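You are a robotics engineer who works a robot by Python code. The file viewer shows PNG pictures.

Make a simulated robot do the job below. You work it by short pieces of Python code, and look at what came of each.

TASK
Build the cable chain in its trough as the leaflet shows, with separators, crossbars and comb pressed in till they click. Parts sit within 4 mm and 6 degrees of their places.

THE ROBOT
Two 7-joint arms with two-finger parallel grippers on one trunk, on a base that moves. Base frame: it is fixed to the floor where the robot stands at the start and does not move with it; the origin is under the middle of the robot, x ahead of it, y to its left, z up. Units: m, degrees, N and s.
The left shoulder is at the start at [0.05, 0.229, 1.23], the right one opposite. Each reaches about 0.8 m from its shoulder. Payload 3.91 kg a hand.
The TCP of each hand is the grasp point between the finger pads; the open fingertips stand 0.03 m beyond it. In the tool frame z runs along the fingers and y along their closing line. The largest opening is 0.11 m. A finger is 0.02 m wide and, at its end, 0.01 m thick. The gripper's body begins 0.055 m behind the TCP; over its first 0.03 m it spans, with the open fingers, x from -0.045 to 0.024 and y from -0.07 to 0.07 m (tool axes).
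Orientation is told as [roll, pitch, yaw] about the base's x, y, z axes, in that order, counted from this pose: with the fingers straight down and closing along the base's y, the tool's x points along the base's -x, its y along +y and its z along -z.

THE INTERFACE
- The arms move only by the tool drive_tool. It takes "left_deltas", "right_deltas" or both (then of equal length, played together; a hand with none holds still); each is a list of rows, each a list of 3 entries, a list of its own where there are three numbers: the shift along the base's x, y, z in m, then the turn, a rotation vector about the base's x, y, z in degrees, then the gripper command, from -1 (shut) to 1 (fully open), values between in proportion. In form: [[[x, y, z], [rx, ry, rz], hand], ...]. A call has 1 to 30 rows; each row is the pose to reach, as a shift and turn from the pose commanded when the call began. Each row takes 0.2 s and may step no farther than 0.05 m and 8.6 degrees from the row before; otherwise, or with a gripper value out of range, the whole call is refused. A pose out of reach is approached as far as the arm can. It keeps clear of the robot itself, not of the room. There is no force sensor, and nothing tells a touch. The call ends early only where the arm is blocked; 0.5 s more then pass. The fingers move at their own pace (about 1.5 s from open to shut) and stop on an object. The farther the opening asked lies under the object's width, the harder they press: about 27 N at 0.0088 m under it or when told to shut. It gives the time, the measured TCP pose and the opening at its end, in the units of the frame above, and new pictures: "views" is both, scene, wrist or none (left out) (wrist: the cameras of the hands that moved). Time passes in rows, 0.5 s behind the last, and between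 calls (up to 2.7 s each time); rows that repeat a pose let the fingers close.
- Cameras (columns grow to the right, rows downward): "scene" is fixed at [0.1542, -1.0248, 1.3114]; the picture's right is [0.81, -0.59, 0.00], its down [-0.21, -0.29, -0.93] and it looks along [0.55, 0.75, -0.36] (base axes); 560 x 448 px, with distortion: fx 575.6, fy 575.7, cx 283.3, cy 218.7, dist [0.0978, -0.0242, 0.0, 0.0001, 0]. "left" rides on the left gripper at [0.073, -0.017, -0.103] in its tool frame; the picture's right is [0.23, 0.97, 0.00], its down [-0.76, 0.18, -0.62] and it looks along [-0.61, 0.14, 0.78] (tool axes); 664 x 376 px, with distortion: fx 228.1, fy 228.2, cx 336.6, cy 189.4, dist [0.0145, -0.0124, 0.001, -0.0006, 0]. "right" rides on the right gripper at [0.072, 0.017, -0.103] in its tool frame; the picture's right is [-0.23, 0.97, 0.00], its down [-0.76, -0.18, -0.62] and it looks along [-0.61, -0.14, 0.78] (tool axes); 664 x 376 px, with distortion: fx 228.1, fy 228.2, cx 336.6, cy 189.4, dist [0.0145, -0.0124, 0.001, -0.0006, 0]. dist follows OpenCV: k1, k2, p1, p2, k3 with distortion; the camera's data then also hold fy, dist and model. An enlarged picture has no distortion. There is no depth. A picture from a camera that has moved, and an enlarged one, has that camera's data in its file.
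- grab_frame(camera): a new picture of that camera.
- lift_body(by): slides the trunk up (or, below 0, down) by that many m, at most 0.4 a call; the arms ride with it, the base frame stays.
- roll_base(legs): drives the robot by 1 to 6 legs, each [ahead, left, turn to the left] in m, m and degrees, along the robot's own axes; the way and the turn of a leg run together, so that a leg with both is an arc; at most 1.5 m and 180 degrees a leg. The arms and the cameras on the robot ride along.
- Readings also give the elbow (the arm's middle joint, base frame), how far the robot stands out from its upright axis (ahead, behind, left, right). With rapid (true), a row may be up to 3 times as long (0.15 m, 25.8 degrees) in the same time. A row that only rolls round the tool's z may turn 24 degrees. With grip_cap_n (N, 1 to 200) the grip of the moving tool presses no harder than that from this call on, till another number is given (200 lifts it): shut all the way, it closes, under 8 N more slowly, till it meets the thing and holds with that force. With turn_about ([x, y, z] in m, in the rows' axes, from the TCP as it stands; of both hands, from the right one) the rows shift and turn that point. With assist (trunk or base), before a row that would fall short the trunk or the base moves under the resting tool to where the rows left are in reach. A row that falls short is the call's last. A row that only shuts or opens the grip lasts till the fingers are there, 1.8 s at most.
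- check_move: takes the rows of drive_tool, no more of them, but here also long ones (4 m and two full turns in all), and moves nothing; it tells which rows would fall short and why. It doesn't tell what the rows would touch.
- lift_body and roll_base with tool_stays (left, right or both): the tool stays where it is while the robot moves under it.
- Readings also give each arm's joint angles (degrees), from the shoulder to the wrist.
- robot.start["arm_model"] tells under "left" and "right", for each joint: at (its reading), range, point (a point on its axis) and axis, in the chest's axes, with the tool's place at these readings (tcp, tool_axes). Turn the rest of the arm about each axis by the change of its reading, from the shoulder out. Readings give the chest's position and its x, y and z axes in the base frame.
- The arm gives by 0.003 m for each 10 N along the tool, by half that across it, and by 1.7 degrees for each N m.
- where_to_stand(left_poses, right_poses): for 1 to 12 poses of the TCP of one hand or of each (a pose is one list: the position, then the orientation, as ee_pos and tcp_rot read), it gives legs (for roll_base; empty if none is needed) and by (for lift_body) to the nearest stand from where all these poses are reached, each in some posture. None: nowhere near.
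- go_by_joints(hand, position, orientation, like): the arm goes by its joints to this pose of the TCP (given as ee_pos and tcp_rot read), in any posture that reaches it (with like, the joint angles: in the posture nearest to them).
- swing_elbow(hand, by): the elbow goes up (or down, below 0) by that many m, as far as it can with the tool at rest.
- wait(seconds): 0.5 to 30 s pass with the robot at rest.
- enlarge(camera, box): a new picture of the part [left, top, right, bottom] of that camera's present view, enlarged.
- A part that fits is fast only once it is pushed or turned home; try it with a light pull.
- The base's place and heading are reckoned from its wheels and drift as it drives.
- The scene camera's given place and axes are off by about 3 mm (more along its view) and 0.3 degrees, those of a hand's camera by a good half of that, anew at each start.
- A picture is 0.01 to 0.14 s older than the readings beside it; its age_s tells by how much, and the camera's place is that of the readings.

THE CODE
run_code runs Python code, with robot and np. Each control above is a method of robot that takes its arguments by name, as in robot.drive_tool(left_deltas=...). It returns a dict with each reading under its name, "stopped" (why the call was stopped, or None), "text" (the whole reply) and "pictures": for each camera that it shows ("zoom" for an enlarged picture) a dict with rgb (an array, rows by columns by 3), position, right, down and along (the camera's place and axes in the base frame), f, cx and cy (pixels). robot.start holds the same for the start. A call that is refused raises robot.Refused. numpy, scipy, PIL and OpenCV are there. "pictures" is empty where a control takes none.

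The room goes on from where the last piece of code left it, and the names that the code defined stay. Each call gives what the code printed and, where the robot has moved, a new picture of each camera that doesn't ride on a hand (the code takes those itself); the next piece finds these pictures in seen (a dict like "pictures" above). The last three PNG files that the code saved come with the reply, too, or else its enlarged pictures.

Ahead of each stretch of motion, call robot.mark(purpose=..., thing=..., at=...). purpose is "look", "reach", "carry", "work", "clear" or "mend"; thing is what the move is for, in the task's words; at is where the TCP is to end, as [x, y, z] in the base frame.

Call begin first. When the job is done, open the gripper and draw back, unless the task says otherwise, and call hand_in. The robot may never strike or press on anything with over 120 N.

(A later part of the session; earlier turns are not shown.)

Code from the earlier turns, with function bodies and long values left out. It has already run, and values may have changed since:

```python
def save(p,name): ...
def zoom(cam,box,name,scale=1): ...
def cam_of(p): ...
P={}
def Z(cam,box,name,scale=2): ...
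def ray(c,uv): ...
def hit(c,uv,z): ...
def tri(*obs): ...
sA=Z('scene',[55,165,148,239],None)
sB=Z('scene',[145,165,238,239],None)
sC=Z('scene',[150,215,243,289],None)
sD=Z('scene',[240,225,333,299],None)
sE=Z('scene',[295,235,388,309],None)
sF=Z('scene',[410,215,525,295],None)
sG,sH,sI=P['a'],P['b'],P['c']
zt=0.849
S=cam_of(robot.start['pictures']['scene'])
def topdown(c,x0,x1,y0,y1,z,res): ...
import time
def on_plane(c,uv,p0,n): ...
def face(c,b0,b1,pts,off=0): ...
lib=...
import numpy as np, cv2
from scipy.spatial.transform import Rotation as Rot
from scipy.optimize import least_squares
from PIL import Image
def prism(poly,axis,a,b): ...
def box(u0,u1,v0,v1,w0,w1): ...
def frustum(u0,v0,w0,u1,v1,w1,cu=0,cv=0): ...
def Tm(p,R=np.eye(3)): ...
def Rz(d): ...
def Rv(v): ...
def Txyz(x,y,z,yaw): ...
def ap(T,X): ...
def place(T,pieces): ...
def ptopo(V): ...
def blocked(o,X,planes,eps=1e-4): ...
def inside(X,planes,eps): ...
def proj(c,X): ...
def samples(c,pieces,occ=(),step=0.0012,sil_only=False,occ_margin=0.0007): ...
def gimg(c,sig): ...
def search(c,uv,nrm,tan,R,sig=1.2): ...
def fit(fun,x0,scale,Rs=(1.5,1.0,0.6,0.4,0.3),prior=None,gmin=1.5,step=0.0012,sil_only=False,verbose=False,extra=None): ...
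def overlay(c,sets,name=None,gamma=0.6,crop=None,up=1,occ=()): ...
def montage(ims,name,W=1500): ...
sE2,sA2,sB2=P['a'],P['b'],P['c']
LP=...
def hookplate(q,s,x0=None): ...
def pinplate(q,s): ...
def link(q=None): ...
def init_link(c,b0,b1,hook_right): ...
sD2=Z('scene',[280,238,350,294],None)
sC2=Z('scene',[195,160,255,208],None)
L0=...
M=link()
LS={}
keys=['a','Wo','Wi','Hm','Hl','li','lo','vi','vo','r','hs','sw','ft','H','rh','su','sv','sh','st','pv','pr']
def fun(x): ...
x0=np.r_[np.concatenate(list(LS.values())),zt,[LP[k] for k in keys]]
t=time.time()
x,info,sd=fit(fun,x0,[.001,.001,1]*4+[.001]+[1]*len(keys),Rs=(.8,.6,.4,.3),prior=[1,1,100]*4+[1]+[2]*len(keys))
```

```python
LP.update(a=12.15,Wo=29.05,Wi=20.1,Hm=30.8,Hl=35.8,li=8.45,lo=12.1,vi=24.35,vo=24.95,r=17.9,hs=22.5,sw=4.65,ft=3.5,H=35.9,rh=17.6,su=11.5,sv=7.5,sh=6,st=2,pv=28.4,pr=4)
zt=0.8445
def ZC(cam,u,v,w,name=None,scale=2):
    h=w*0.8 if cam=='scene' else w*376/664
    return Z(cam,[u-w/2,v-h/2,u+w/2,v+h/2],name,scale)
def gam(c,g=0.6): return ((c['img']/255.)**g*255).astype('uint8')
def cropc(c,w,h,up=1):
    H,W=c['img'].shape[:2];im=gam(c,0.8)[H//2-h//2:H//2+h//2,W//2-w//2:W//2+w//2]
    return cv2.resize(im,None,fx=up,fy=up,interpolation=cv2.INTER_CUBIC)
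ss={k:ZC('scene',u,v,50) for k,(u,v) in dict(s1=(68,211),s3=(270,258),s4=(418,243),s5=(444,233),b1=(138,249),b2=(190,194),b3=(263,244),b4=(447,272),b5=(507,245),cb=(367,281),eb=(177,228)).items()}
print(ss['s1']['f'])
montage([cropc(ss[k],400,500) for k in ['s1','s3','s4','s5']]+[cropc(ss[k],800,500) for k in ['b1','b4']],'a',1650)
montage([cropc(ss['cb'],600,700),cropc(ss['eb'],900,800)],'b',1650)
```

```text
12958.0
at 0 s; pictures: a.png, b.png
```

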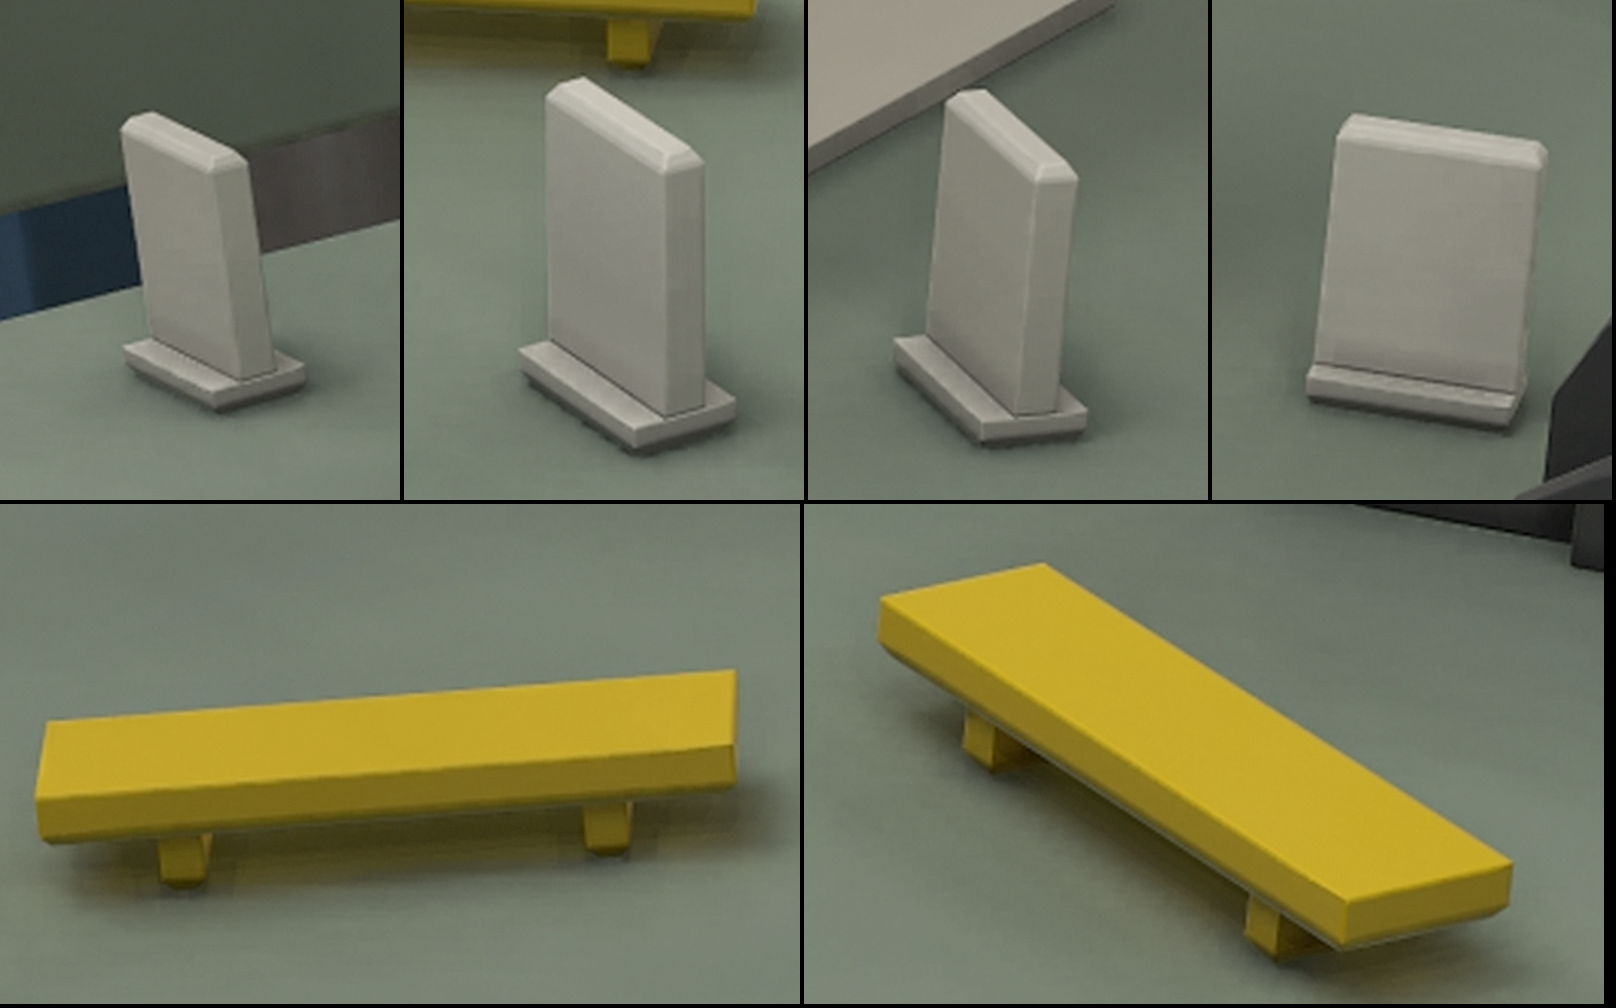

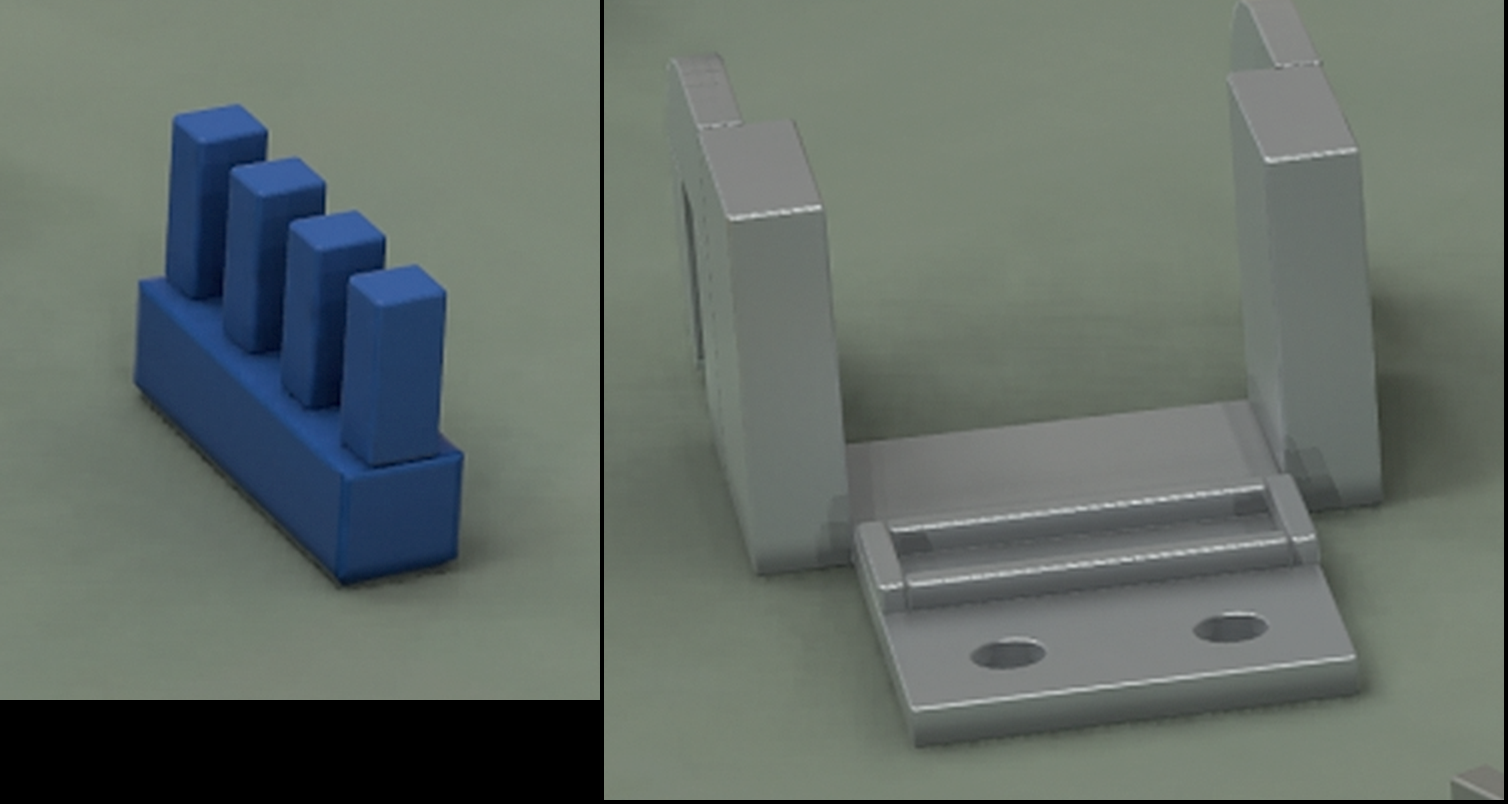

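```python
def full(uv,w,h,ox=0,oy=0): return (uv[0]-ox+560-w//2,uv[1]-oy+445-h//2)
SP=dict(fu=10,fv=5,fh=3,pu=10,pv=2,H=26.5,c=1)
def sep(q=None):
    q=q or SP;c=q['c']
    return [frustum(q['fu']-c,q['fv']-c,0,q['fu'],q['fv'],c),box(-q['fu'],q['fu'],-q['fv'],q['fv'],c,q['fh']),box(-q['pu'],q['pu'],-q['pv'],q['pv'],q['fh'],q['H']-c),frustum(q['pu'],q['pv'],q['H']-c,q['pu']-c,q['pv']-c,q['H'])]
BP=dict(u=8,v=29,h0=4,H=9,c=1,fc=17.6,fv=1.9,fu=6)
def bar(q=None):
    q=q or BP;c=q['c']   # origin at feet bottom; u along chain, v across
    return [box(-q['u'],q['u'],-q['v'],q['v'],q['h0']+c,q['H']),frustum(q['u']-c,q['v']-c,q['h0'],q['u'],q['v'],q['h0']+c)]+[box(-q['fu'],q['fu'],s*q['fc']-q['fv'],s*q['fc']+q['fv'],0,q['h0']) for s in(1,-1)]
CP=dict(u=4,v=17,h=9,H=22,tu=2.5,tv=2.3,p=9,c=1)
def comb(q=None):
    q=q or CP;c=q['c']
    return [frustum(q['u']-c,q['v']-c,0,q['u'],q['v'],c),box(-q['u'],q['u'],-q['v'],q['v'],c,q['h'])]+[box(-q['tu'],q['tu'],k*q['p']-q['tv'],k*q['p']+q['tv'],q['h'],q['H']) for k in(-1.5,-.5,.5,1.5)]
def rect(c,a,b,d,z):
    A,B,D=[hit(c,p,z) for p in(a,b,d)];print('  sides',np.linalg.norm(A-B),np.linalg.norm(D-B));m=(A+D)/2;e=A-B
    return [m[0],m[1],np.degrees(np.arctan2(e[1],e[0]))]
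init={}
init['s1']=rect(ss['s1'],*[full(p,400,500) for p in[(124,348),(215,388),(305,367)]],zt+.003)
init['s3']=rect(ss['s3'],*[full(p,400,500,404) for p in[(520,349),(635,432),(735,402)]],zt+.003)
init['s4']=rect(ss['s4'],*[full(p,400,500,808) for p in[(894,340),(980,421),(1087,412)]],zt+.003)
init['s5']=rect(ss['s5'],*[full(p,400,500,1212) for p in[(1308,376),(1511,403),(1527,370)]],zt+.003)
for n,c,uvs in [('b1',sG,[(266,270),(639,243),(638,283)]),('b2',sB,[(492,299),(639,368),(570,386)]),('b3',sD,[(105,193),(456,210),(443,251)]),('b4',sF,[(292,527),(502,660),(428,680)])]:
    init[n]=rect(c,*uvs,zt+.009);init[n][2]-=90
init['cb']=rect(ss['cb'],*[full(p,600,700) for p in[(139,284),(342,478),(461,454)]],zt+.009);init['cb'][2]-=90
print(init)
def shapefit(names,model,Q,keys,Rs=(1.5,1,.6,.4,.3)):
    n=len(names)
    def fun(x):
        q=dict(Q);q.update(zip(keys,x[3*n:]));M=model(q)
        return [(ss[k],place(Txyz(x[3*i],x[3*i+1],zt,x[3*i+2]),M),[]) for i,k in enumerate(names)]
    x,info,sd=fit(fun,np.r_[np.concatenate([init[k] for k in names]),[Q[k] for k in keys]],[.001,.001,1]*n+[1]*len(keys),Rs=Rs,prior=[1,1,100]*n+[2]*len(keys),step=0.0007)
    for i,k in enumerate(names): init[k]=list(x[3*i:3*i+3])
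    Q.update({k:round(float(v),2) for k,v in zip(keys,x[3*n:])});print(info,Q,x[:3*n].reshape(-1,3))
    return [overlay(c,[p],crop=20) for c,p,_ in fun(x)]
ims=shapefit(['s1','s3','s4','s5'],sep,SP,['fu','fv','fh','pu','pv','H'])
ims+=shapefit(['cb'],comb,CP,['u','v','h','H','tu','tv','p'])
ims+=shapefit(['b1','b2','b3','b4'],bar,BP,['u','v','h0','H','fc','fv','fu'])
montage(ims,'a',1700)
c=ss['eb']
for nm,p,w in [('topLnear',(731,218),36),('topLin',(822,208),36),('topRin',(1266,162),36),('topRout',(1357,152),36),('topLfar',(699,128),36),('topRfar',(1321,66),36),('botL',(755,573),0),('botR',(1383,503),0),('tabL',(916,746),0),('tabR',(1362,690),0),('tabLtop',(914,711),3.5),('rimL',(879,587),6),('rimR',(1318,537),6),('rimLfar',(859,524),6),('rimRfar',(1290,477),6),('floorfarR',(1247,401),3.5)]:
    print(nm,hit(c,full(p,900,800,604),zt+w/1000))
```

```text
sides 0.017053997902443538 0.009090603883159337
  sides 0.0186152696789415 0.009926161086421364
  sides 0.017680660356127722 0.00990767418148641
  sides 0.017980568550639803 0.008355287967379992
  sides 0.05876766929052468 0.016125320612397975
  sides 0.05761696106381534 0.0166550033766497
  sides 0.05861716577768178 0.016727837376483094
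  sides 0.058276621200740994 0.016807014872260707
  sides 0.03395237573675574 0.010304026856406684
{'s1': [np.float64(0.47754053009632397), np.float64(0.2345794403893242), np.float64(103.3852709707484)], 's3': [np.float64(0.7006498526950997), np.float64(-0.23149201858816804), np.float64(86.21986358631618)], 's4': [np.float64(0.9701303224069499), np.float64(-0.34298041475758395), np.float64(66.77247559508092)], 's5': [np.float64(1.0523538060553521), np.float64(-0.3404328023245913), np.float64(123.88639560293213)], 'b1': [np.float64(0.5252865122851382), np.float64(-0.03320602828439473), np.float64(64.60009148132619)], 'b2': [np.float64(0.75737033621561), np.float64(0.20399011752197382), np.float64(3.7931143122669084)], 'b3': [np.float64(0.7324553769438573), np.float64(-0.15644113764255446), np.float64(47.20849528717156)], 'b4': [np.float64(0.9287801072032804), np.float64(-0.4464250714305591), np.float64(-12.420192752384011)], 'cb': [np.float64(0.7856719434520933), np.float64(-0.3959303349712063), np.float64(-16.298320011836225)]}
[(271, 299, 0.071), (253, 269, 0.034), (302, 320, 0.046), (225, 262, 0.05)] {'fu': 9.12, 'fv': 5.13, 'fh': 2.44, 'pu': 9.06, 'pv': 2.0, 'H': 26.3, 'c': 1} [[  0.4779   0.2364 101.1836]
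 [  0.7013  -0.2305  87.7141]
 [  0.9712  -0.342   66.5037]
 [  1.0532  -0.3398 119.4973]]
[(421, 432, 0.062)] {'u': 5.18, 'v': 16.75, 'h': 9.89, 'H': 24.03, 'tu': 2.82, 'tv': 2.59, 'p': 9.61, 'c': 1} [[  0.7843  -0.3974 -16.0824]]
[(365, 375, 0.033), (453, 471, 0.036), (428, 451, 0.051), (387, 393, 0.018)] {'u': 8.24, 'v': 29.3, 'h0': 4.53, 'H': 9.59, 'c': 1, 'fc': 17.86, 'fv': 1.85, 'fu': 5.93} [[  0.5245  -0.0349  64.9984]
 [  0.7565   0.2026   3.2453]
 [  0.7316  -0.1575  46.9884]
 [  0.9277  -0.447  -12.6377]]
topLnear [0.5997 0.0117 0.8805]
topLin [0.6075 0.0092 0.8805]
topRin [ 0.6461 -0.0042  0.8805]
topRout [ 0.6541 -0.0069  0.8805]
topLfar [0.6071 0.0349 0.8805]
topRfar [0.6619 0.0155 0.8805]
botL [0.5998 0.0132 0.8445]
botR [ 0.6551 -0.0059  0.8445]
tabL [ 0.5944 -0.0322  0.8445]
tabR [ 0.6328 -0.0444  0.8445]
tabLtop [ 0.5944 -0.0323  0.848 ]
rimL [ 0.6019 -0.0098  0.8505]
rimR [ 0.6399 -0.0228  0.8505]
rimLfar [0.6069 0.005  0.8505]
rimRfar [ 0.6445 -0.0082  0.8505]
floorfarR [0.6526 0.0168 0.848 ]
at 0 s; pictures: a.png
```

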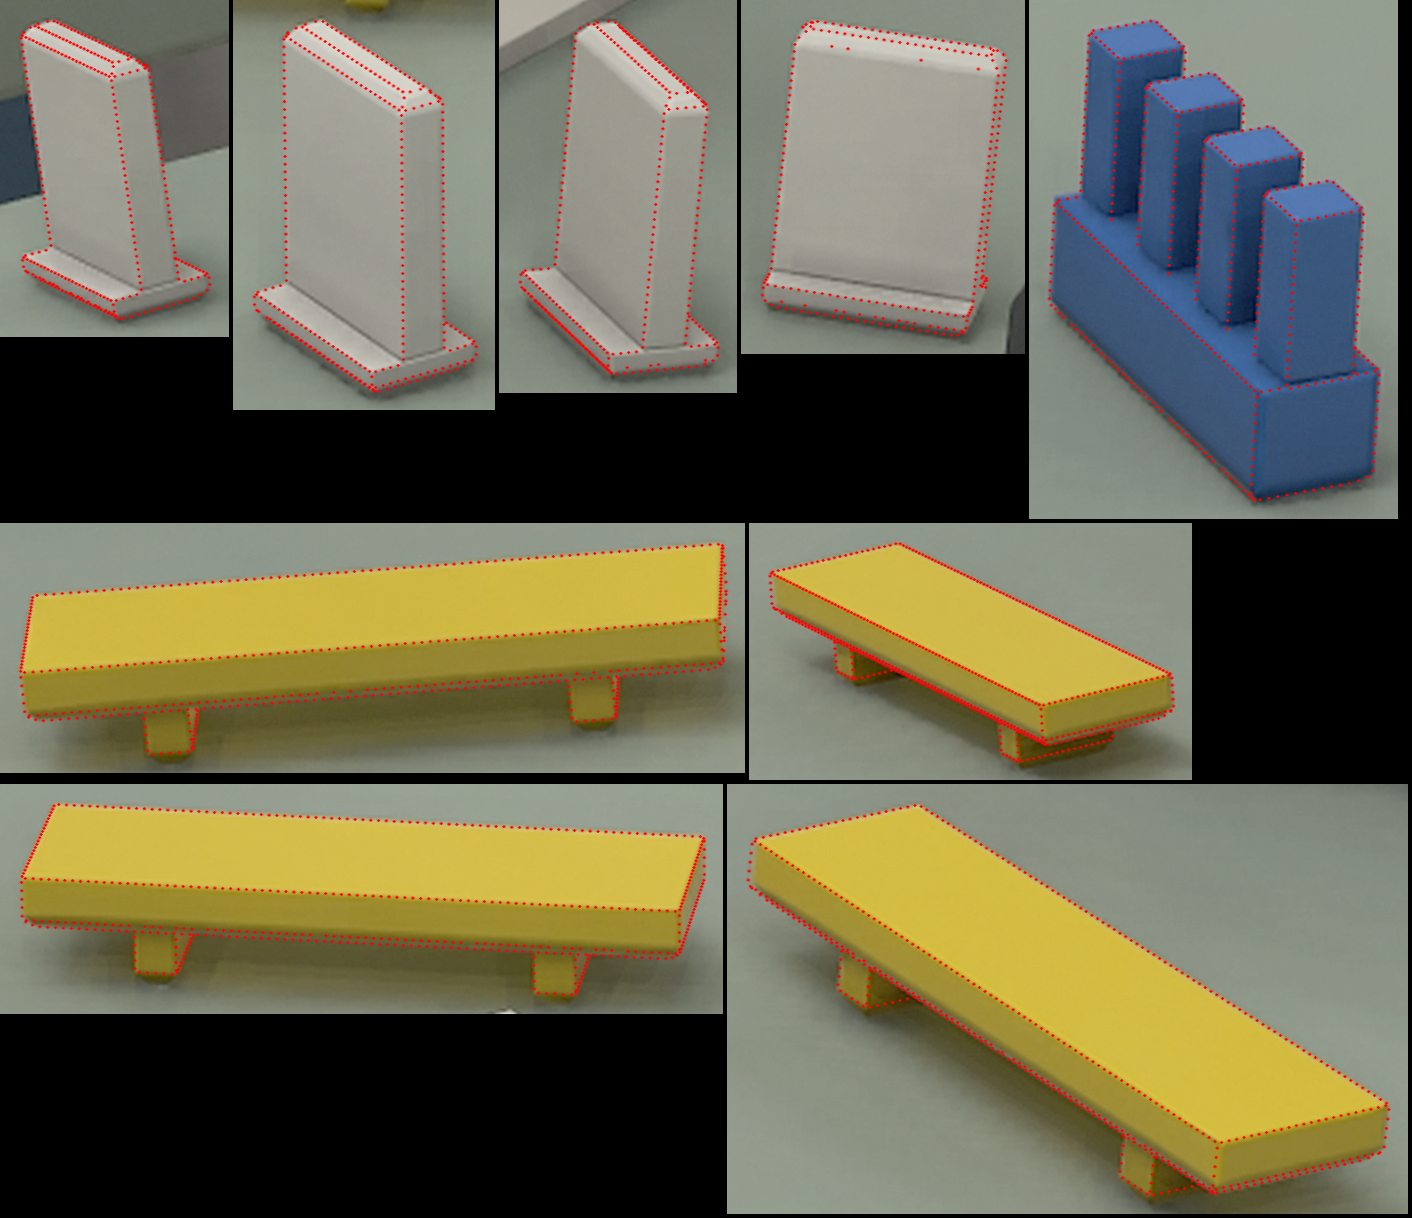

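```python
SP.update(fu=9,fv=5,fh=3,pu=9,pv=2,H=26.9,c=1); BP.update(u=8.15,v=29.15,h0=5.9,H=10.9,fc=17.8,fv=1.8,fu=5.9,c=1); CP.update(u=5.1,v=16.65,h=10,H=24.1)
def bar(q=None):
    q=q or BP;c=q['c']
    out=[box(-q['u'],q['u'],-q['v'],q['v'],q['h0']+c,q['H']),frustum(q['u']-c,q['v']-c,q['h0'],q['u'],q['v'],q['h0']+c)]
    for s in(1,-1): out+=[box(-q['fu'],q['fu'],s*q['fc']-q['fv'],s*q['fc']+q['fv'],1.2,q['h0']),frustum(q['fu']-1,q['fv']-1,0,q['fu'],q['fv'],1.2,0,s*q['fc'])]
    return out
EP=dict(b=12.15,e=56,ft=3.5,sc=25.2,su=7.7,sv=20.,st=2.,sh=6.,st2=2.5,tv=20.1)
def endbr(e=None):
    q=LP;e=e or EP;out=[]
    for s in(1,-1):
        v0,v1=sorted([s*q['Wi'],s*q['Wo']]);out+=[box(-q['a'],e['b'],v0,v1,0,q['H'])]+hookplate(q,s)
    out.append(box(-q['a'],e['e'],-e['tv'],e['tv'],0,e['ft']))
    c,su,sv,st,s2,f,h=e['sc'],e['su'],e['sv'],e['st'],e['st2'],e['ft'],e['sh']
    out+=[box(c-su,c+su,sv-s2,sv,f,h),box(c-su,c+su,-sv,-sv+s2,f,h),box(c+su-st,c+su,-sv+s2,sv-s2,f,h),box(c-su,c-su+st,-sv+s2,sv-s2,f,h)]
    return out
TP=dict(b=-12.15,e=-50,ft=3.5,u0=-60,u1=482,vo=33.3,vi=30.5,h=10,f=3)
def fixbr(t=None):
    q=LP;t=t or TP;out=[]
    for s in(1,-1):
        v0,v1=sorted([s*q['Wi'],s*q['Wo']]);out+=[box(t['b'],q['a'],v0,v1,0,q['H'])]+pinplate(q,s)
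    out.append(box(t['e'],q['a'],-q['Wi'],q['Wi'],0,t['ft']));return out
def trough(t=None):
    t=t or TP
    return [box(t['u0'],t['u1'],-t['vo'],t['vo'],-t['f'],0),box(t['u0'],t['u1'],t['vi'],t['vo'],0,t['h']),box(t['u0'],t['u1'],-t['vo'],-t['vi'],0,t['h'])]
init['eb']=[0.62745+0.012*0.326,0.00365+0.012*0.945,-109]
ss['eb']=ZC('scene',177,226,56)
ims=shapefit(['eb'],endbr,EP,['b','e','ft','sc','su','sv','st','sh','st2'],Rs=(1,.6,.4,.3))
A=hit(sC,(396,408),zt+.039);B=hit(sC,(663,318),zt+.039);C=hit(sC,(492,452),zt+.039);print(A,B,C,np.linalg.norm(A-C))
a=hit(sC,(205,561),zt);b=hit(sH,(628,727),zt);e=(b-a)/np.linalg.norm(b-a);n=np.array([-e[1],e[0],0]);o=(A+C)/2+n*.029
print(np.degrees(np.arctan2(e[1],e[0])),(a-o)@e,(b-o)@e,(a-o)@n,(hit(sC,(316,509),zt+.0065)-o)@e)
TP['u0']=(a-o)@e*1000;TP['u1']=(b-o)@e*1000;TP['e']=(hit(sC,(316,509),zt+.0065)-o)@e*1000
sM=Z('scene',[250,275,360,363],None)
keys=['b','e','ft','u0','u1','vo','vi','h','f']
def fun(x):
    t=dict(TP);t.update(zip(keys,x[3:]));T=Txyz(x[0],x[1],zt+t['f']/1000,x[2]);M=place(T,fixbr(t)+trough(t))
    return [(sC,M,[]),(sH,M,[]),(sM,M,[])]
x,info,sd=fit(fun,np.r_[o[:2],np.degrees(np.arctan2(e[1],e[0])),[TP[k] for k in keys]],[.001,.001,.2]+[1]*len(keys),Rs=(1.5,1,.6,.4),prior=[1,1,10]+[2]*len(keys))
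TP.update({k:round(float(v),2) for k,v in zip(keys,x[3:])});print(info,x[:3],TP);init['tr']=list(x[:3])
montage(ims+[overlay(c,[p],crop=20) for c,p,_ in fun(x)][:2],'a',2000)
```

```text
[(1274, 1392, 0.057)] {'b': 12.17, 'e': 55.89, 'ft': 3.65, 'sc': 26.67, 'su': 7.34, 'sv': 20.13, 'st': 1.29, 'sh': 6.65, 'st2': 2.52, 'tv': 20.1} [[   0.6306    0.0139 -108.3912]]
[ 0.5647 -0.1496  0.8835] [ 0.6135 -0.1432  0.8835] [ 0.569  -0.1722  0.8835] 0.023016605678199048
-81.7317164179903 -0.05770832654868408 0.490084368870418 -0.03595775109352551 -0.04968946973995134
[(962, 1056, 0.054), (440, 500, 0.11), (823, 919, 0.034)] [  0.597   -0.1535 -81.775 ] {'b': -11.59, 'e': -50.84, 'ft': 3.39, 'u0': -57.1, 'u1': 492.05, 'vo': 33.7, 'vi': 30.49, 'h': 9.49, 'f': 1.4}
at 0 s; pictures: a.png
```

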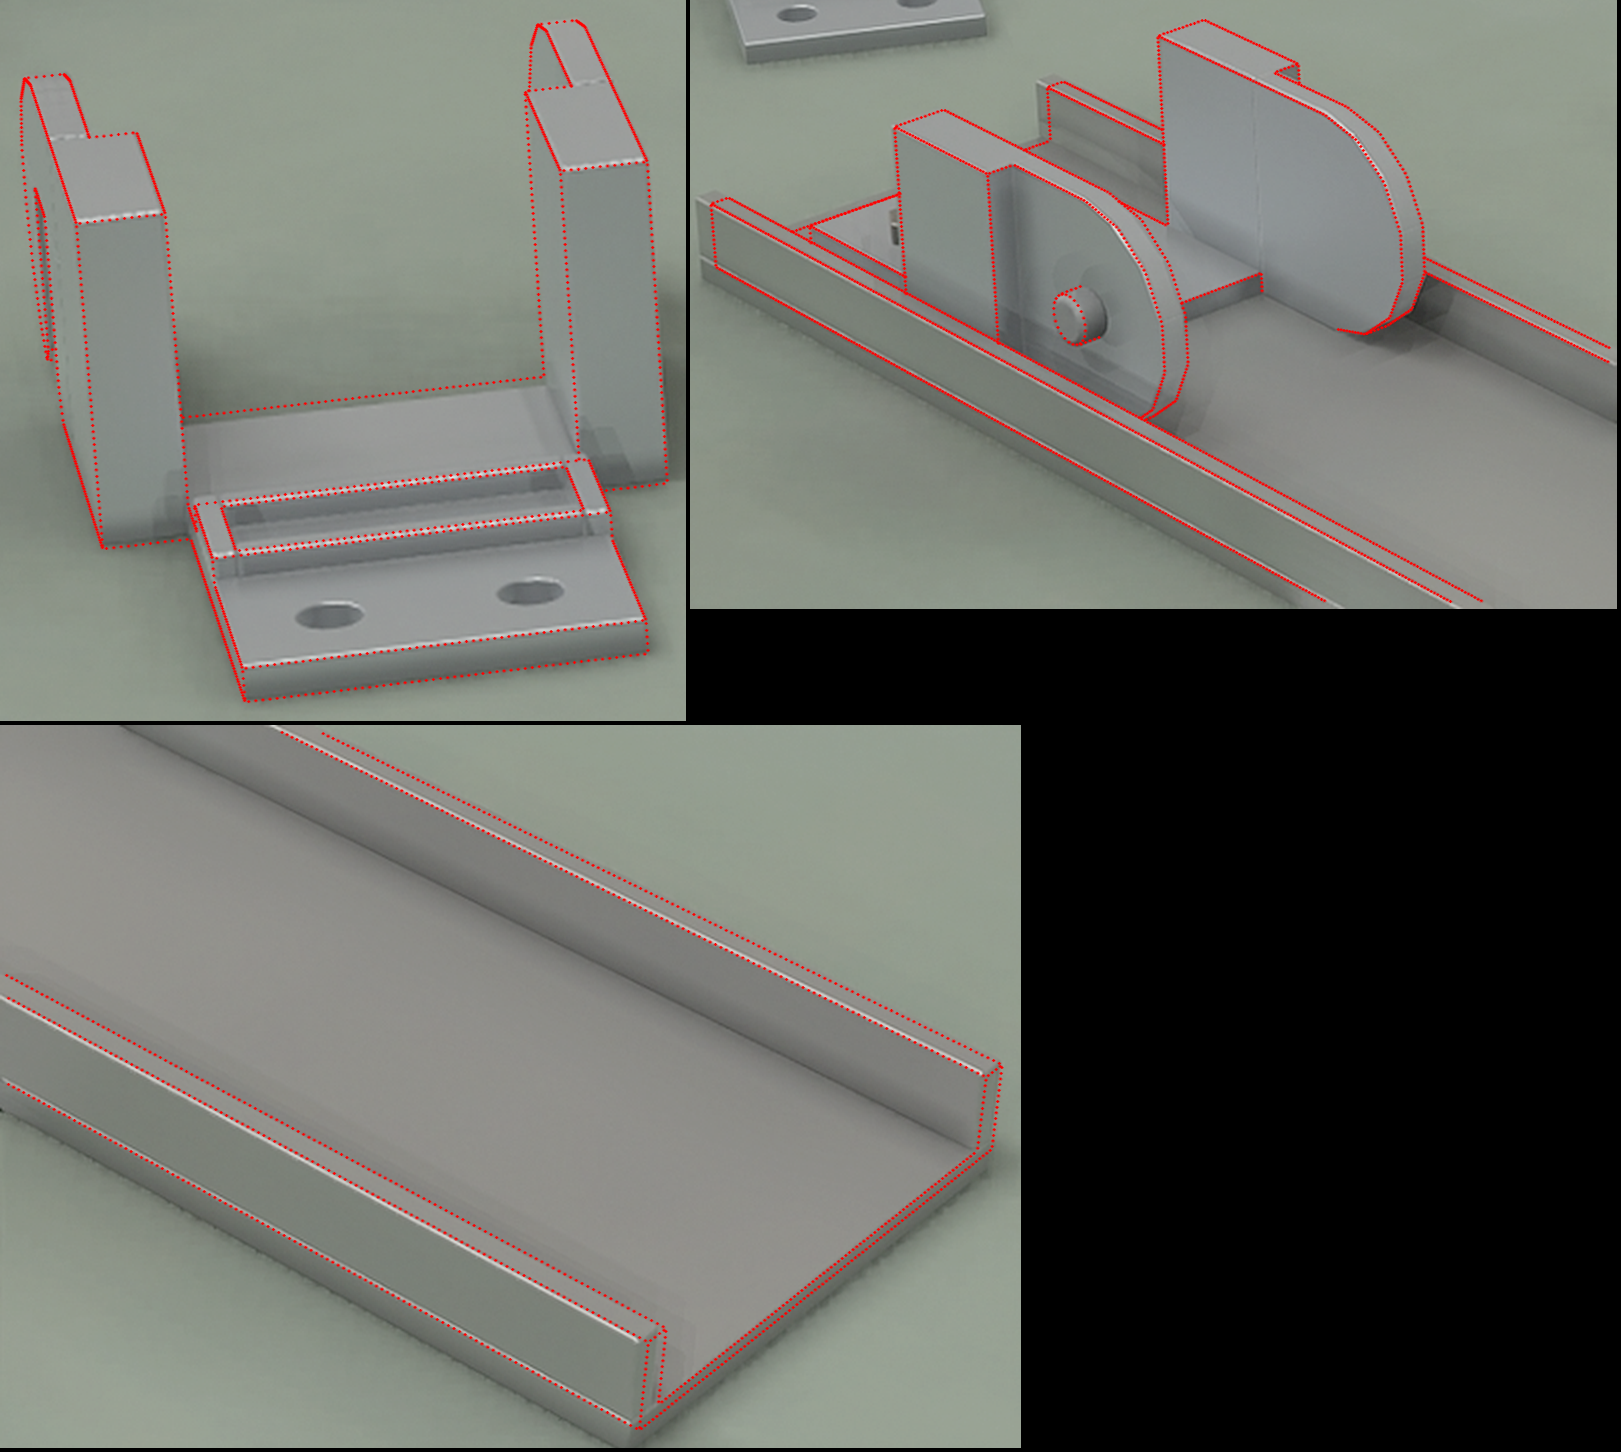

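```python
TP.update(f=3,h=10,u0=-60,u1=490,vo=33.5,vi=30.5,b=-12.1,e=-52)
EP.update(sc=26,su=7.5,st=2,sh=6.4,st2=2.7,ft=3.5)
keys=['b','e','u0','u1','vo','vi','h']
def fun(x):
    t=dict(TP);t.update(zip(keys,x[4:]));T=Txyz(x[0],x[1],x[3],x[2]);M=place(T,fixbr(t)+trough(t))
    return [(sC,M,[]),(sH,M,[]),(sM,M,[])]
x,info,sd=fit(fun,np.r_[init['tr'],zt+.0014,[TP[k] for k in keys]],[.001,.001,.2,.001]+[1]*len(keys),Rs=(1.,.6,.4,.3),prior=[1,1,10,.01]+[2]*len(keys))
print(x,info)
kin=r'''
AM=robot.start['arm_model']
R0=np.diag([-1.,1,-1])
def rpy2R(r): return Rot.from_euler('xyz',r,degrees=True).as_matrix()@R0
def R2rpy(R): return Rot.from_matrix(R@R0.T).as_euler('xyz',degrees=True)
def _rod(a,t):
    K=np.array([[0,-a[2],a[1]],[a[2],0,-a[0]],[-a[1],a[0],0]]);return np.eye(3)+np.sin(t)*K+(1-np.cos(t))*K@K
_AM={h:dict(at=np.array(m['at']),rng=np.array(m['range']),P=np.array(m['point']),A=np.array(m['axis'])/np.linalg.norm(m['axis'],axis=1)[:,None],tcp=np.array(m['tcp']),R=Rot.from_matrix(np.array(m['tool_axes']).T).as_matrix()) for h,m in AM.items()}
def fk(h,q,jac=False):
    m=_AM[h];R=np.eye(3);t=np.zeros(3);Ps=[];As=[]
    for i in range(7):
        Ps.append(R@m['P'][i]+t);As.append(R@m['A'][i]);r=_rod(m['A'][i],np.radians(q[i]-m['at'][i]))
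        t=t+R@(m['P'][i]-r@m['P'][i]);R=R@r
    p=R@m['tcp']+t;Rt=R@m['R'];Ps=np.array(Ps);As=np.array(As)
    if jac: return p,Rt,Ps,np.vstack([np.cross(As,p-Ps).T,As.T])
    return p,Rt,Ps
def ik(h,p,R,q0,marg=3,it=80):
    m=_AM[h];q=np.array(q0,float);lo=m['rng'][:,0]+marg;hi=m['rng'][:,1]-marg
    for _ in range(it):
        pp,RR,Ps,J=fk(h,q,True);e=np.r_[p-pp,0.2*Rot.from_matrix(R@RR.T).as_rotvec()];J=J.copy();J[3:]*=0.2
        if np.linalg.norm(e)<2e-4:break
        act=np.ones(7,bool)
        for _2 in range(3):
            Ja=J*act;dq=Ja.T@np.linalg.solve(Ja@Ja.T+1e-4*np.eye(6),e);bad=act&(((q<=lo+1e-6)&(dq<0))|((q>=hi-1e-6)&(dq>0)))
            if not bad.any():break
            act&=~bad
        dq=np.degrees(dq);dq*=min(1,15/(np.abs(dq).max()+1e-9));q=np.clip(q+dq,lo,hi)
    return q,np.linalg.norm(e)
def Rtool(yaw,tilt=0):
    # tilt>0 leans the wrist toward the camera side
    return Rz(yaw)@Rv([0,-tilt,0])@R0
'''
open('kin.py','w').write(kin);exec(kin)
print(fk('left',robot.start['left_joint angles'])[0],fk('right',robot.start['right_joint angles'])[0])
for h in ['left','right']:
    Ps=_AM[h]['P'];print(np.linalg.norm(Ps[3]-Ps[1]),np.linalg.norm(Ps[5]-Ps[3]))
print(robot.where_to_stand(right_poses=[[1.1135,-0.44,0.878,0,0,-60]])['text'])
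print(robot.where_to_stand(right_poses=[[1.02,-0.436,0.89,0,0,-62]])['text'])
print(robot.where_to_stand(left_poses=[[0.86,0.18,0.89,0,0,93]])['text'])
for z,yaw in [(0.85,90),(0.85,-90),(0.75,-90),(0.95,-90)]:
    print(z,yaw,robot.check_move(right_deltas=[[[-0.015*i,0.18,z-1.1336],[0,0,yaw*.9],1] for i in range(0,16)])['text'][:260])
```

```text
[  0.595   -0.1571 -81.7817   0.8478 -11.5682 -50.6804 -59.7837 488.0624  33.5524  30.3644   9.5733] [(886, 1064, 0.068), (330, 490, 0.107), (699, 912, 0.038)]
[ 0.3905  0.1443 -0.065 ] [ 0.3021 -0.1813 -0.0954]
0.31069246852796417 0.3006610550104552
0.3106715468143164 0.30068541700588003
legs: None
by: None
legs: [[0.3, -0.45, 0.0], [0.0, 0.0, 90.0]]
by: -0.1
legs: [[0.225, -0.075, 0.0], [0.0, 0.0, -30.0]]
by: -0.1
0.85 90 right hand would fall short: row 10, 11, 12, 13, 14, 15, 16 (row 10: the arm would meet the robot's body; short by 0.011 m and 0.0 degrees; no clear posture reaches the last pose from here; it does with the base -0.1 m ahead and 0.0 to the left; with assist th
0.85 -90 right hand would fall short: row 10, 11, 12, 13, 14, 15, 16 (row 10: the arm would meet the robot's body; short by 0.011 m and 0.0 degrees; no clear posture reaches the last pose from here; it does with the base -0.1 m ahead and 0.0 to the left; with assist th
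0.75 -90 right hand would fall short: row 6, 7, 8, 9, 10, 11, 12, 13, 14, 15, 16 (row 6: the arm would meet the robot's body; short by 0.005 m and 0.0 degrees; no clear posture reaches the last pose from here; it does with the base -0.1 m ahead and 0.0 to the left and 
0.95 -90 right hand would fall short: row 10, 11, 12, 13, 14, 15, 16 (row 10: the arm would meet the robot's body; short by 0.011 m and 0.0 degrees; no clear posture reaches the last pose from here; it does with the base -0.1 m ahead and 0.0 to the left; with assist th
at 0 s; pictures: scene
```

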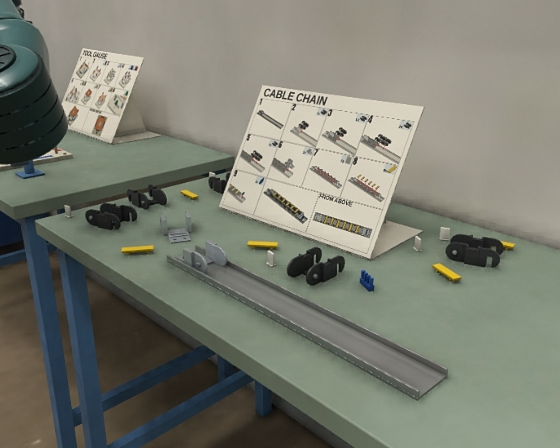

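```python
th=np.radians(8.22);ed=np.array([np.cos(th),np.sin(th)]);el=np.array([-np.sin(th),np.cos(th)]);D0=0.4440
def dl(p): return np.array([p[:2]@ed-D0,p[:2]@el])
def xy(d,l): return (d+D0)*ed+l*el
def stand(h,p,rpy):
    r=robot.where_to_stand(**{h+'_poses':[list(map(float,p))+list(map(float,rpy))]});legs=r['legs']
    if legs is None: return None
    x=np.zeros(2);a=0
    for A,L,t in legs:
        x=x+Rz(a)[:2,:2]@np.array([A,L]);a+=t
    return dl(x),round(a-8.2),r['by'],legs
for d in(0.4,0.45,0.5,0.55,0.6):
    print('R',d,stand('right',np.r_[xy(d,-0.6),0.88],[0,0,-30]),'| tilt',stand('right',np.r_[xy(d,-0.6),0.88],R2rpy(Rtool(8,30))))
for d in(0.4,0.45,0.5,0.55,0.6):
    print('L',d,stand('left',np.r_[xy(d,0.08),0.88],[0,0,90]),'| tilt',stand('left',np.r_[xy(d,0.08),0.88],R2rpy(Rtool(8,30))))
c=Z('right',[0,0,332,188],'a');c=Z('scene',[0,230,280,448],'b');c=Z('left',[280,0,664,217],'c')
```

```text
R 0.4 (array([-0.19  , -0.3398]), 22, -0.1, [[0.3, -0.3, 0.0], [0.0, 0.0, 30.0]]) | tilt (array([-0.1793, -0.2656]), -8, -0.1, [[0.3, -0.225, 0.0]])
R 0.45 (array([-0.19  , -0.3398]), 22, -0.1, [[0.3, -0.3, 0.0], [0.0, 0.0, 30.0]]) | tilt (array([-0.1685, -0.1914]), 7, -0.1, [[0.3, -0.15, 0.0], [0.0, 0.0, 15.0]])
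R 0.5 (array([-0.2114, -0.4883]), 82, -0.1, [[0.3, -0.45, 0.0], [0.0, 0.0, 90.0]]) | tilt (array([-0.19  , -0.3398]), 22, -0.1, [[0.3, -0.3, 0.0], [0.0, 0.0, 30.0]])
R 0.55 (array([-0.2114, -0.4883]), 82, -0.1, [[0.3, -0.45, 0.0], [0.0, 0.0, 90.0]]) | tilt (array([-0.19  , -0.3398]), 22, -0.2, [[0.3, -0.3, 0.0], [0.0, 0.0, 30.0]])
R 0.6 None | tilt (array([-0.2114, -0.4883]), 82, -0.2, [[0.3, -0.45, 0.0], [0.0, 0.0, 90.0]])
L 0.4 (array([-0.1685, -0.1914]), -8, -0.1, [[0.3, -0.15, 0.0]]) | tilt (array([-0.232 , -0.1064]), -8, 0.0, [[0.225, -0.075, 0.0]])
L 0.45 (array([-0.232 , -0.1064]), -38, -0.1, [[0.225, -0.075, 0.0], [0.0, 0.0, -30.0]]) | tilt (array([-0.232 , -0.1064]), -23, 0.0, [[0.225, -0.075, 0.0], [0.0, 0.0, -15.0]])
L 0.5 (array([-0.232 , -0.1064]), -68, -0.1, [[0.225, -0.075, 0.0], [0.0, 0.0, -60.0]]) | tilt (array([-0.1685, -0.1914]), -8, -0.2, [[0.3, -0.15, 0.0]])
L 0.55 (array([-0.232 , -0.1064]), -68, -0.1, [[0.225, -0.075, 0.0], [0.0, 0.0, -60.0]]) | tilt (array([-0.232 , -0.1064]), -68, -0.1, [[0.225, -0.075, 0.0], [0.0, 0.0, -60.0]])
L 0.6 None | tilt (array([-0.232 , -0.1064]), -68, -0.2, [[0.225, -0.075, 0.0], [0.0, 0.0, -60.0]])
at 0 s; pictures: scene, a.png, b.png, c.png
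```

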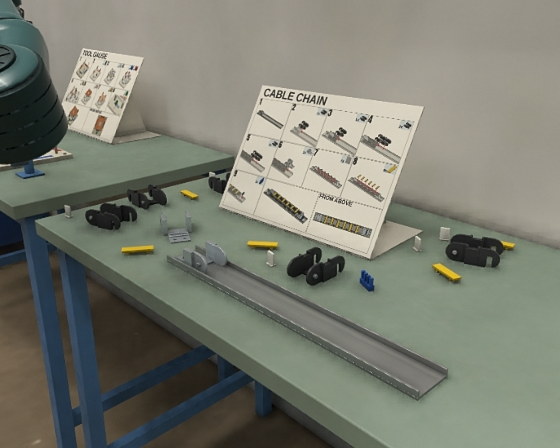

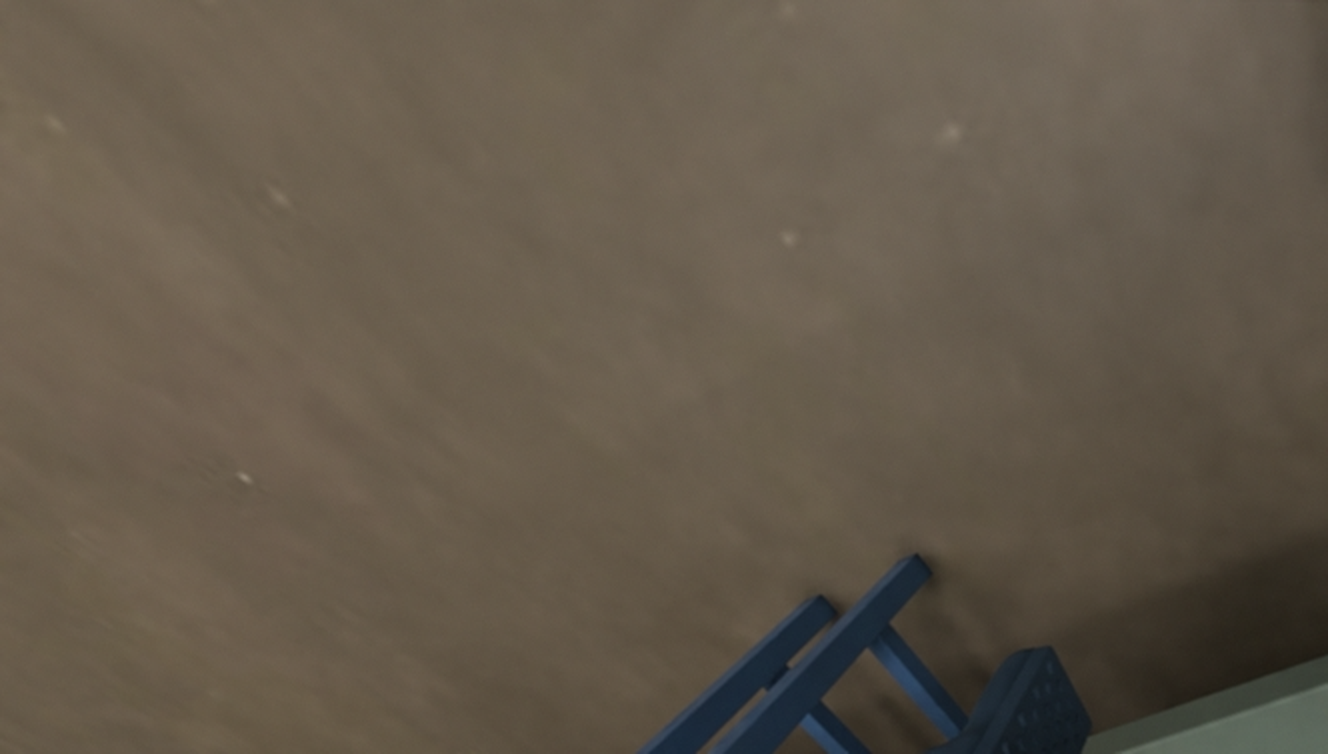

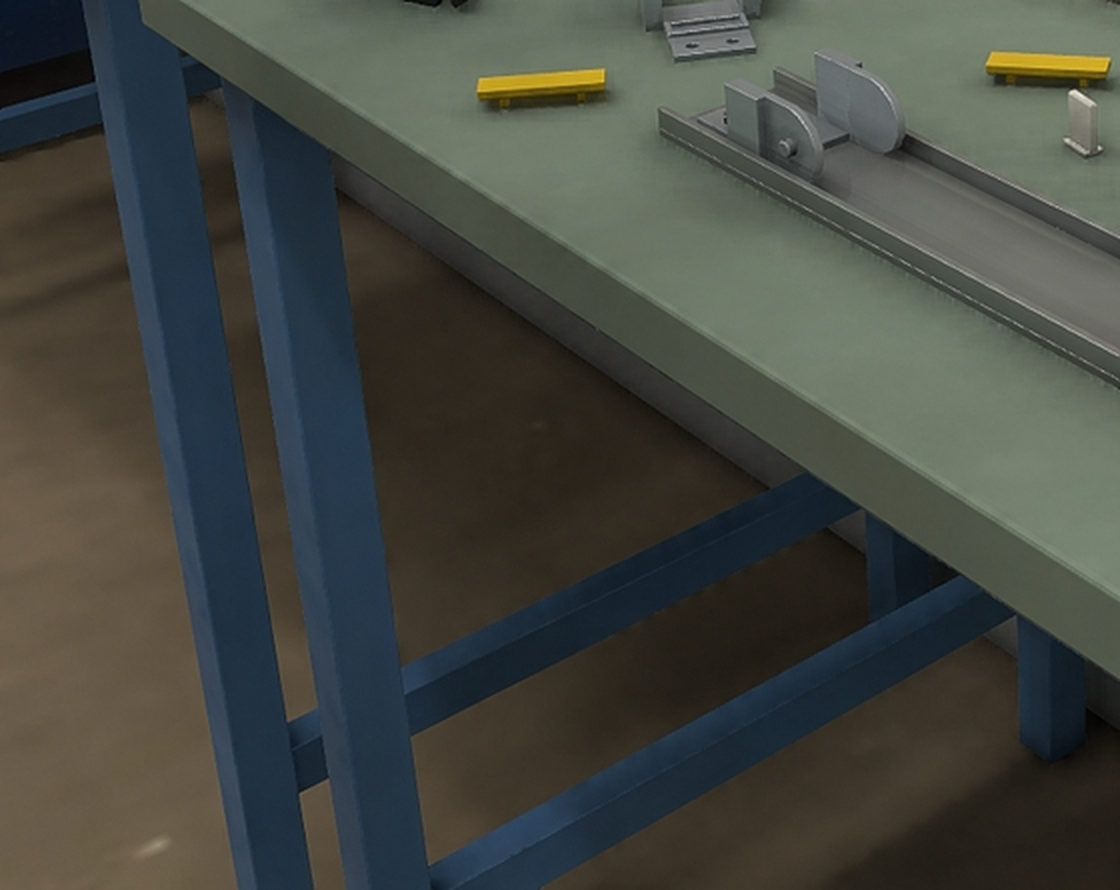

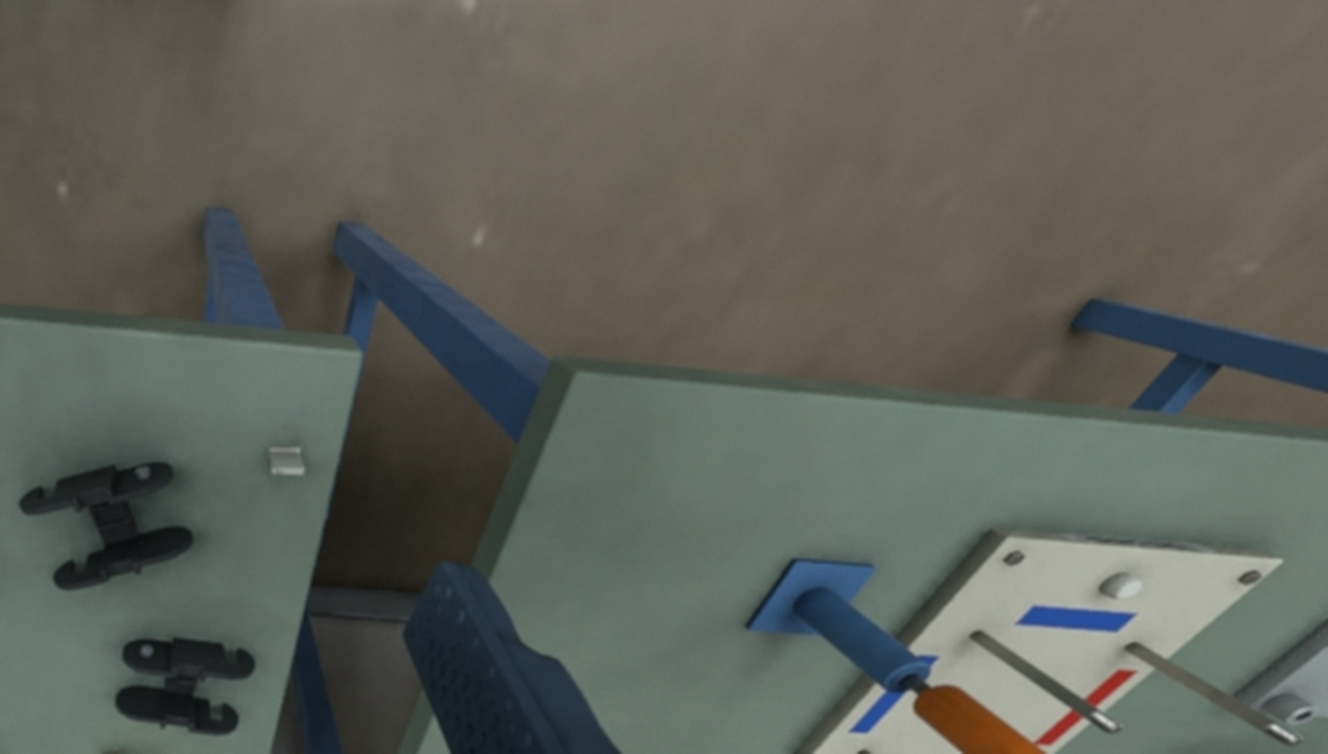

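```python
init['tr']=[0.595,-0.1571,-81.78];TP.update(b=-12,e=-51,u0=-60,u1=488,vo=33.5,vi=30.4,h=9.8)
Lc=cam_of(robot.grab_frame(camera='left')['pictures']['left'])
print('post',tri((S,(31,174)),(Lc,(536,167))))
X=tri((S,(31,174)),(Lc,(536,167)))[0]
for z in(1.0,1.05,1.1,1.15):print(z,proj(Lc,[X[0],X[1],z]))
print('left table corner',tri((S,(14,208)),(Lc,(461,96))))
Z('scene',[340,85,460,265],'a');Z('scene',[205,70,305,220],'b')
a=hit(sB,(897,520),zt);b=hit(sE,(907,309),zt);print(a,b,dl(a),dl(b),dl(hit(sF,(128,215),zt)))
e=(b-a)/np.linalg.norm(b-a)
TR=on_plane(S,(423.5,106),b,e);TL=on_plane(S,(261.5,85),a,e);print(TR,TL,dl(TR),dl(TL))
# half hidden ones
x,info,sd=fit(lambda x:[(sC2,place(Txyz(x[0],x[1],zt,x[2]),link()),[])],np.array(init_link(sB,(860,318),(927,347),False))[[0,1,3]],[.001,.001,1],Rs=(2,1.5,1,.6,.4));print('C',x,info);LS['C']=x
montage([overlay(sC2,[place(Txyz(x[0],x[1],zt,x[2]),link())])],'c')
```

```text
post (array([0.4901, 0.6182, 0.8451]), [0.005546056636569661, 0.005546056636569668])
1.0 [[594.6426 220.0684]]
1.05 [[621.4629 243.5992]]
1.1 [[652.1248 271.9954]]
1.15 [[683.6108 305.1127]]
left table corner (array([0.3924, 0.3741, 0.8414]), [0.0047046169564493945, 0.004704616956449391])
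[0.7771 0.0892 0.8445] [ 0.8628 -0.325   0.8445] [ 0.3378 -0.0228] [ 0.3634 -0.445 ] [ 0.555  -0.4337]
[ 1.0069 -0.2952  1.1134] [0.9193 0.1186 1.1119] [ 0.5104 -0.4361] [ 0.4828 -0.014 ]
C [  0.8612   0.1893 -85.243 ] [(425, 752, 0.085)]
at 0 s; pictures: a.png, b.png, c.png
```

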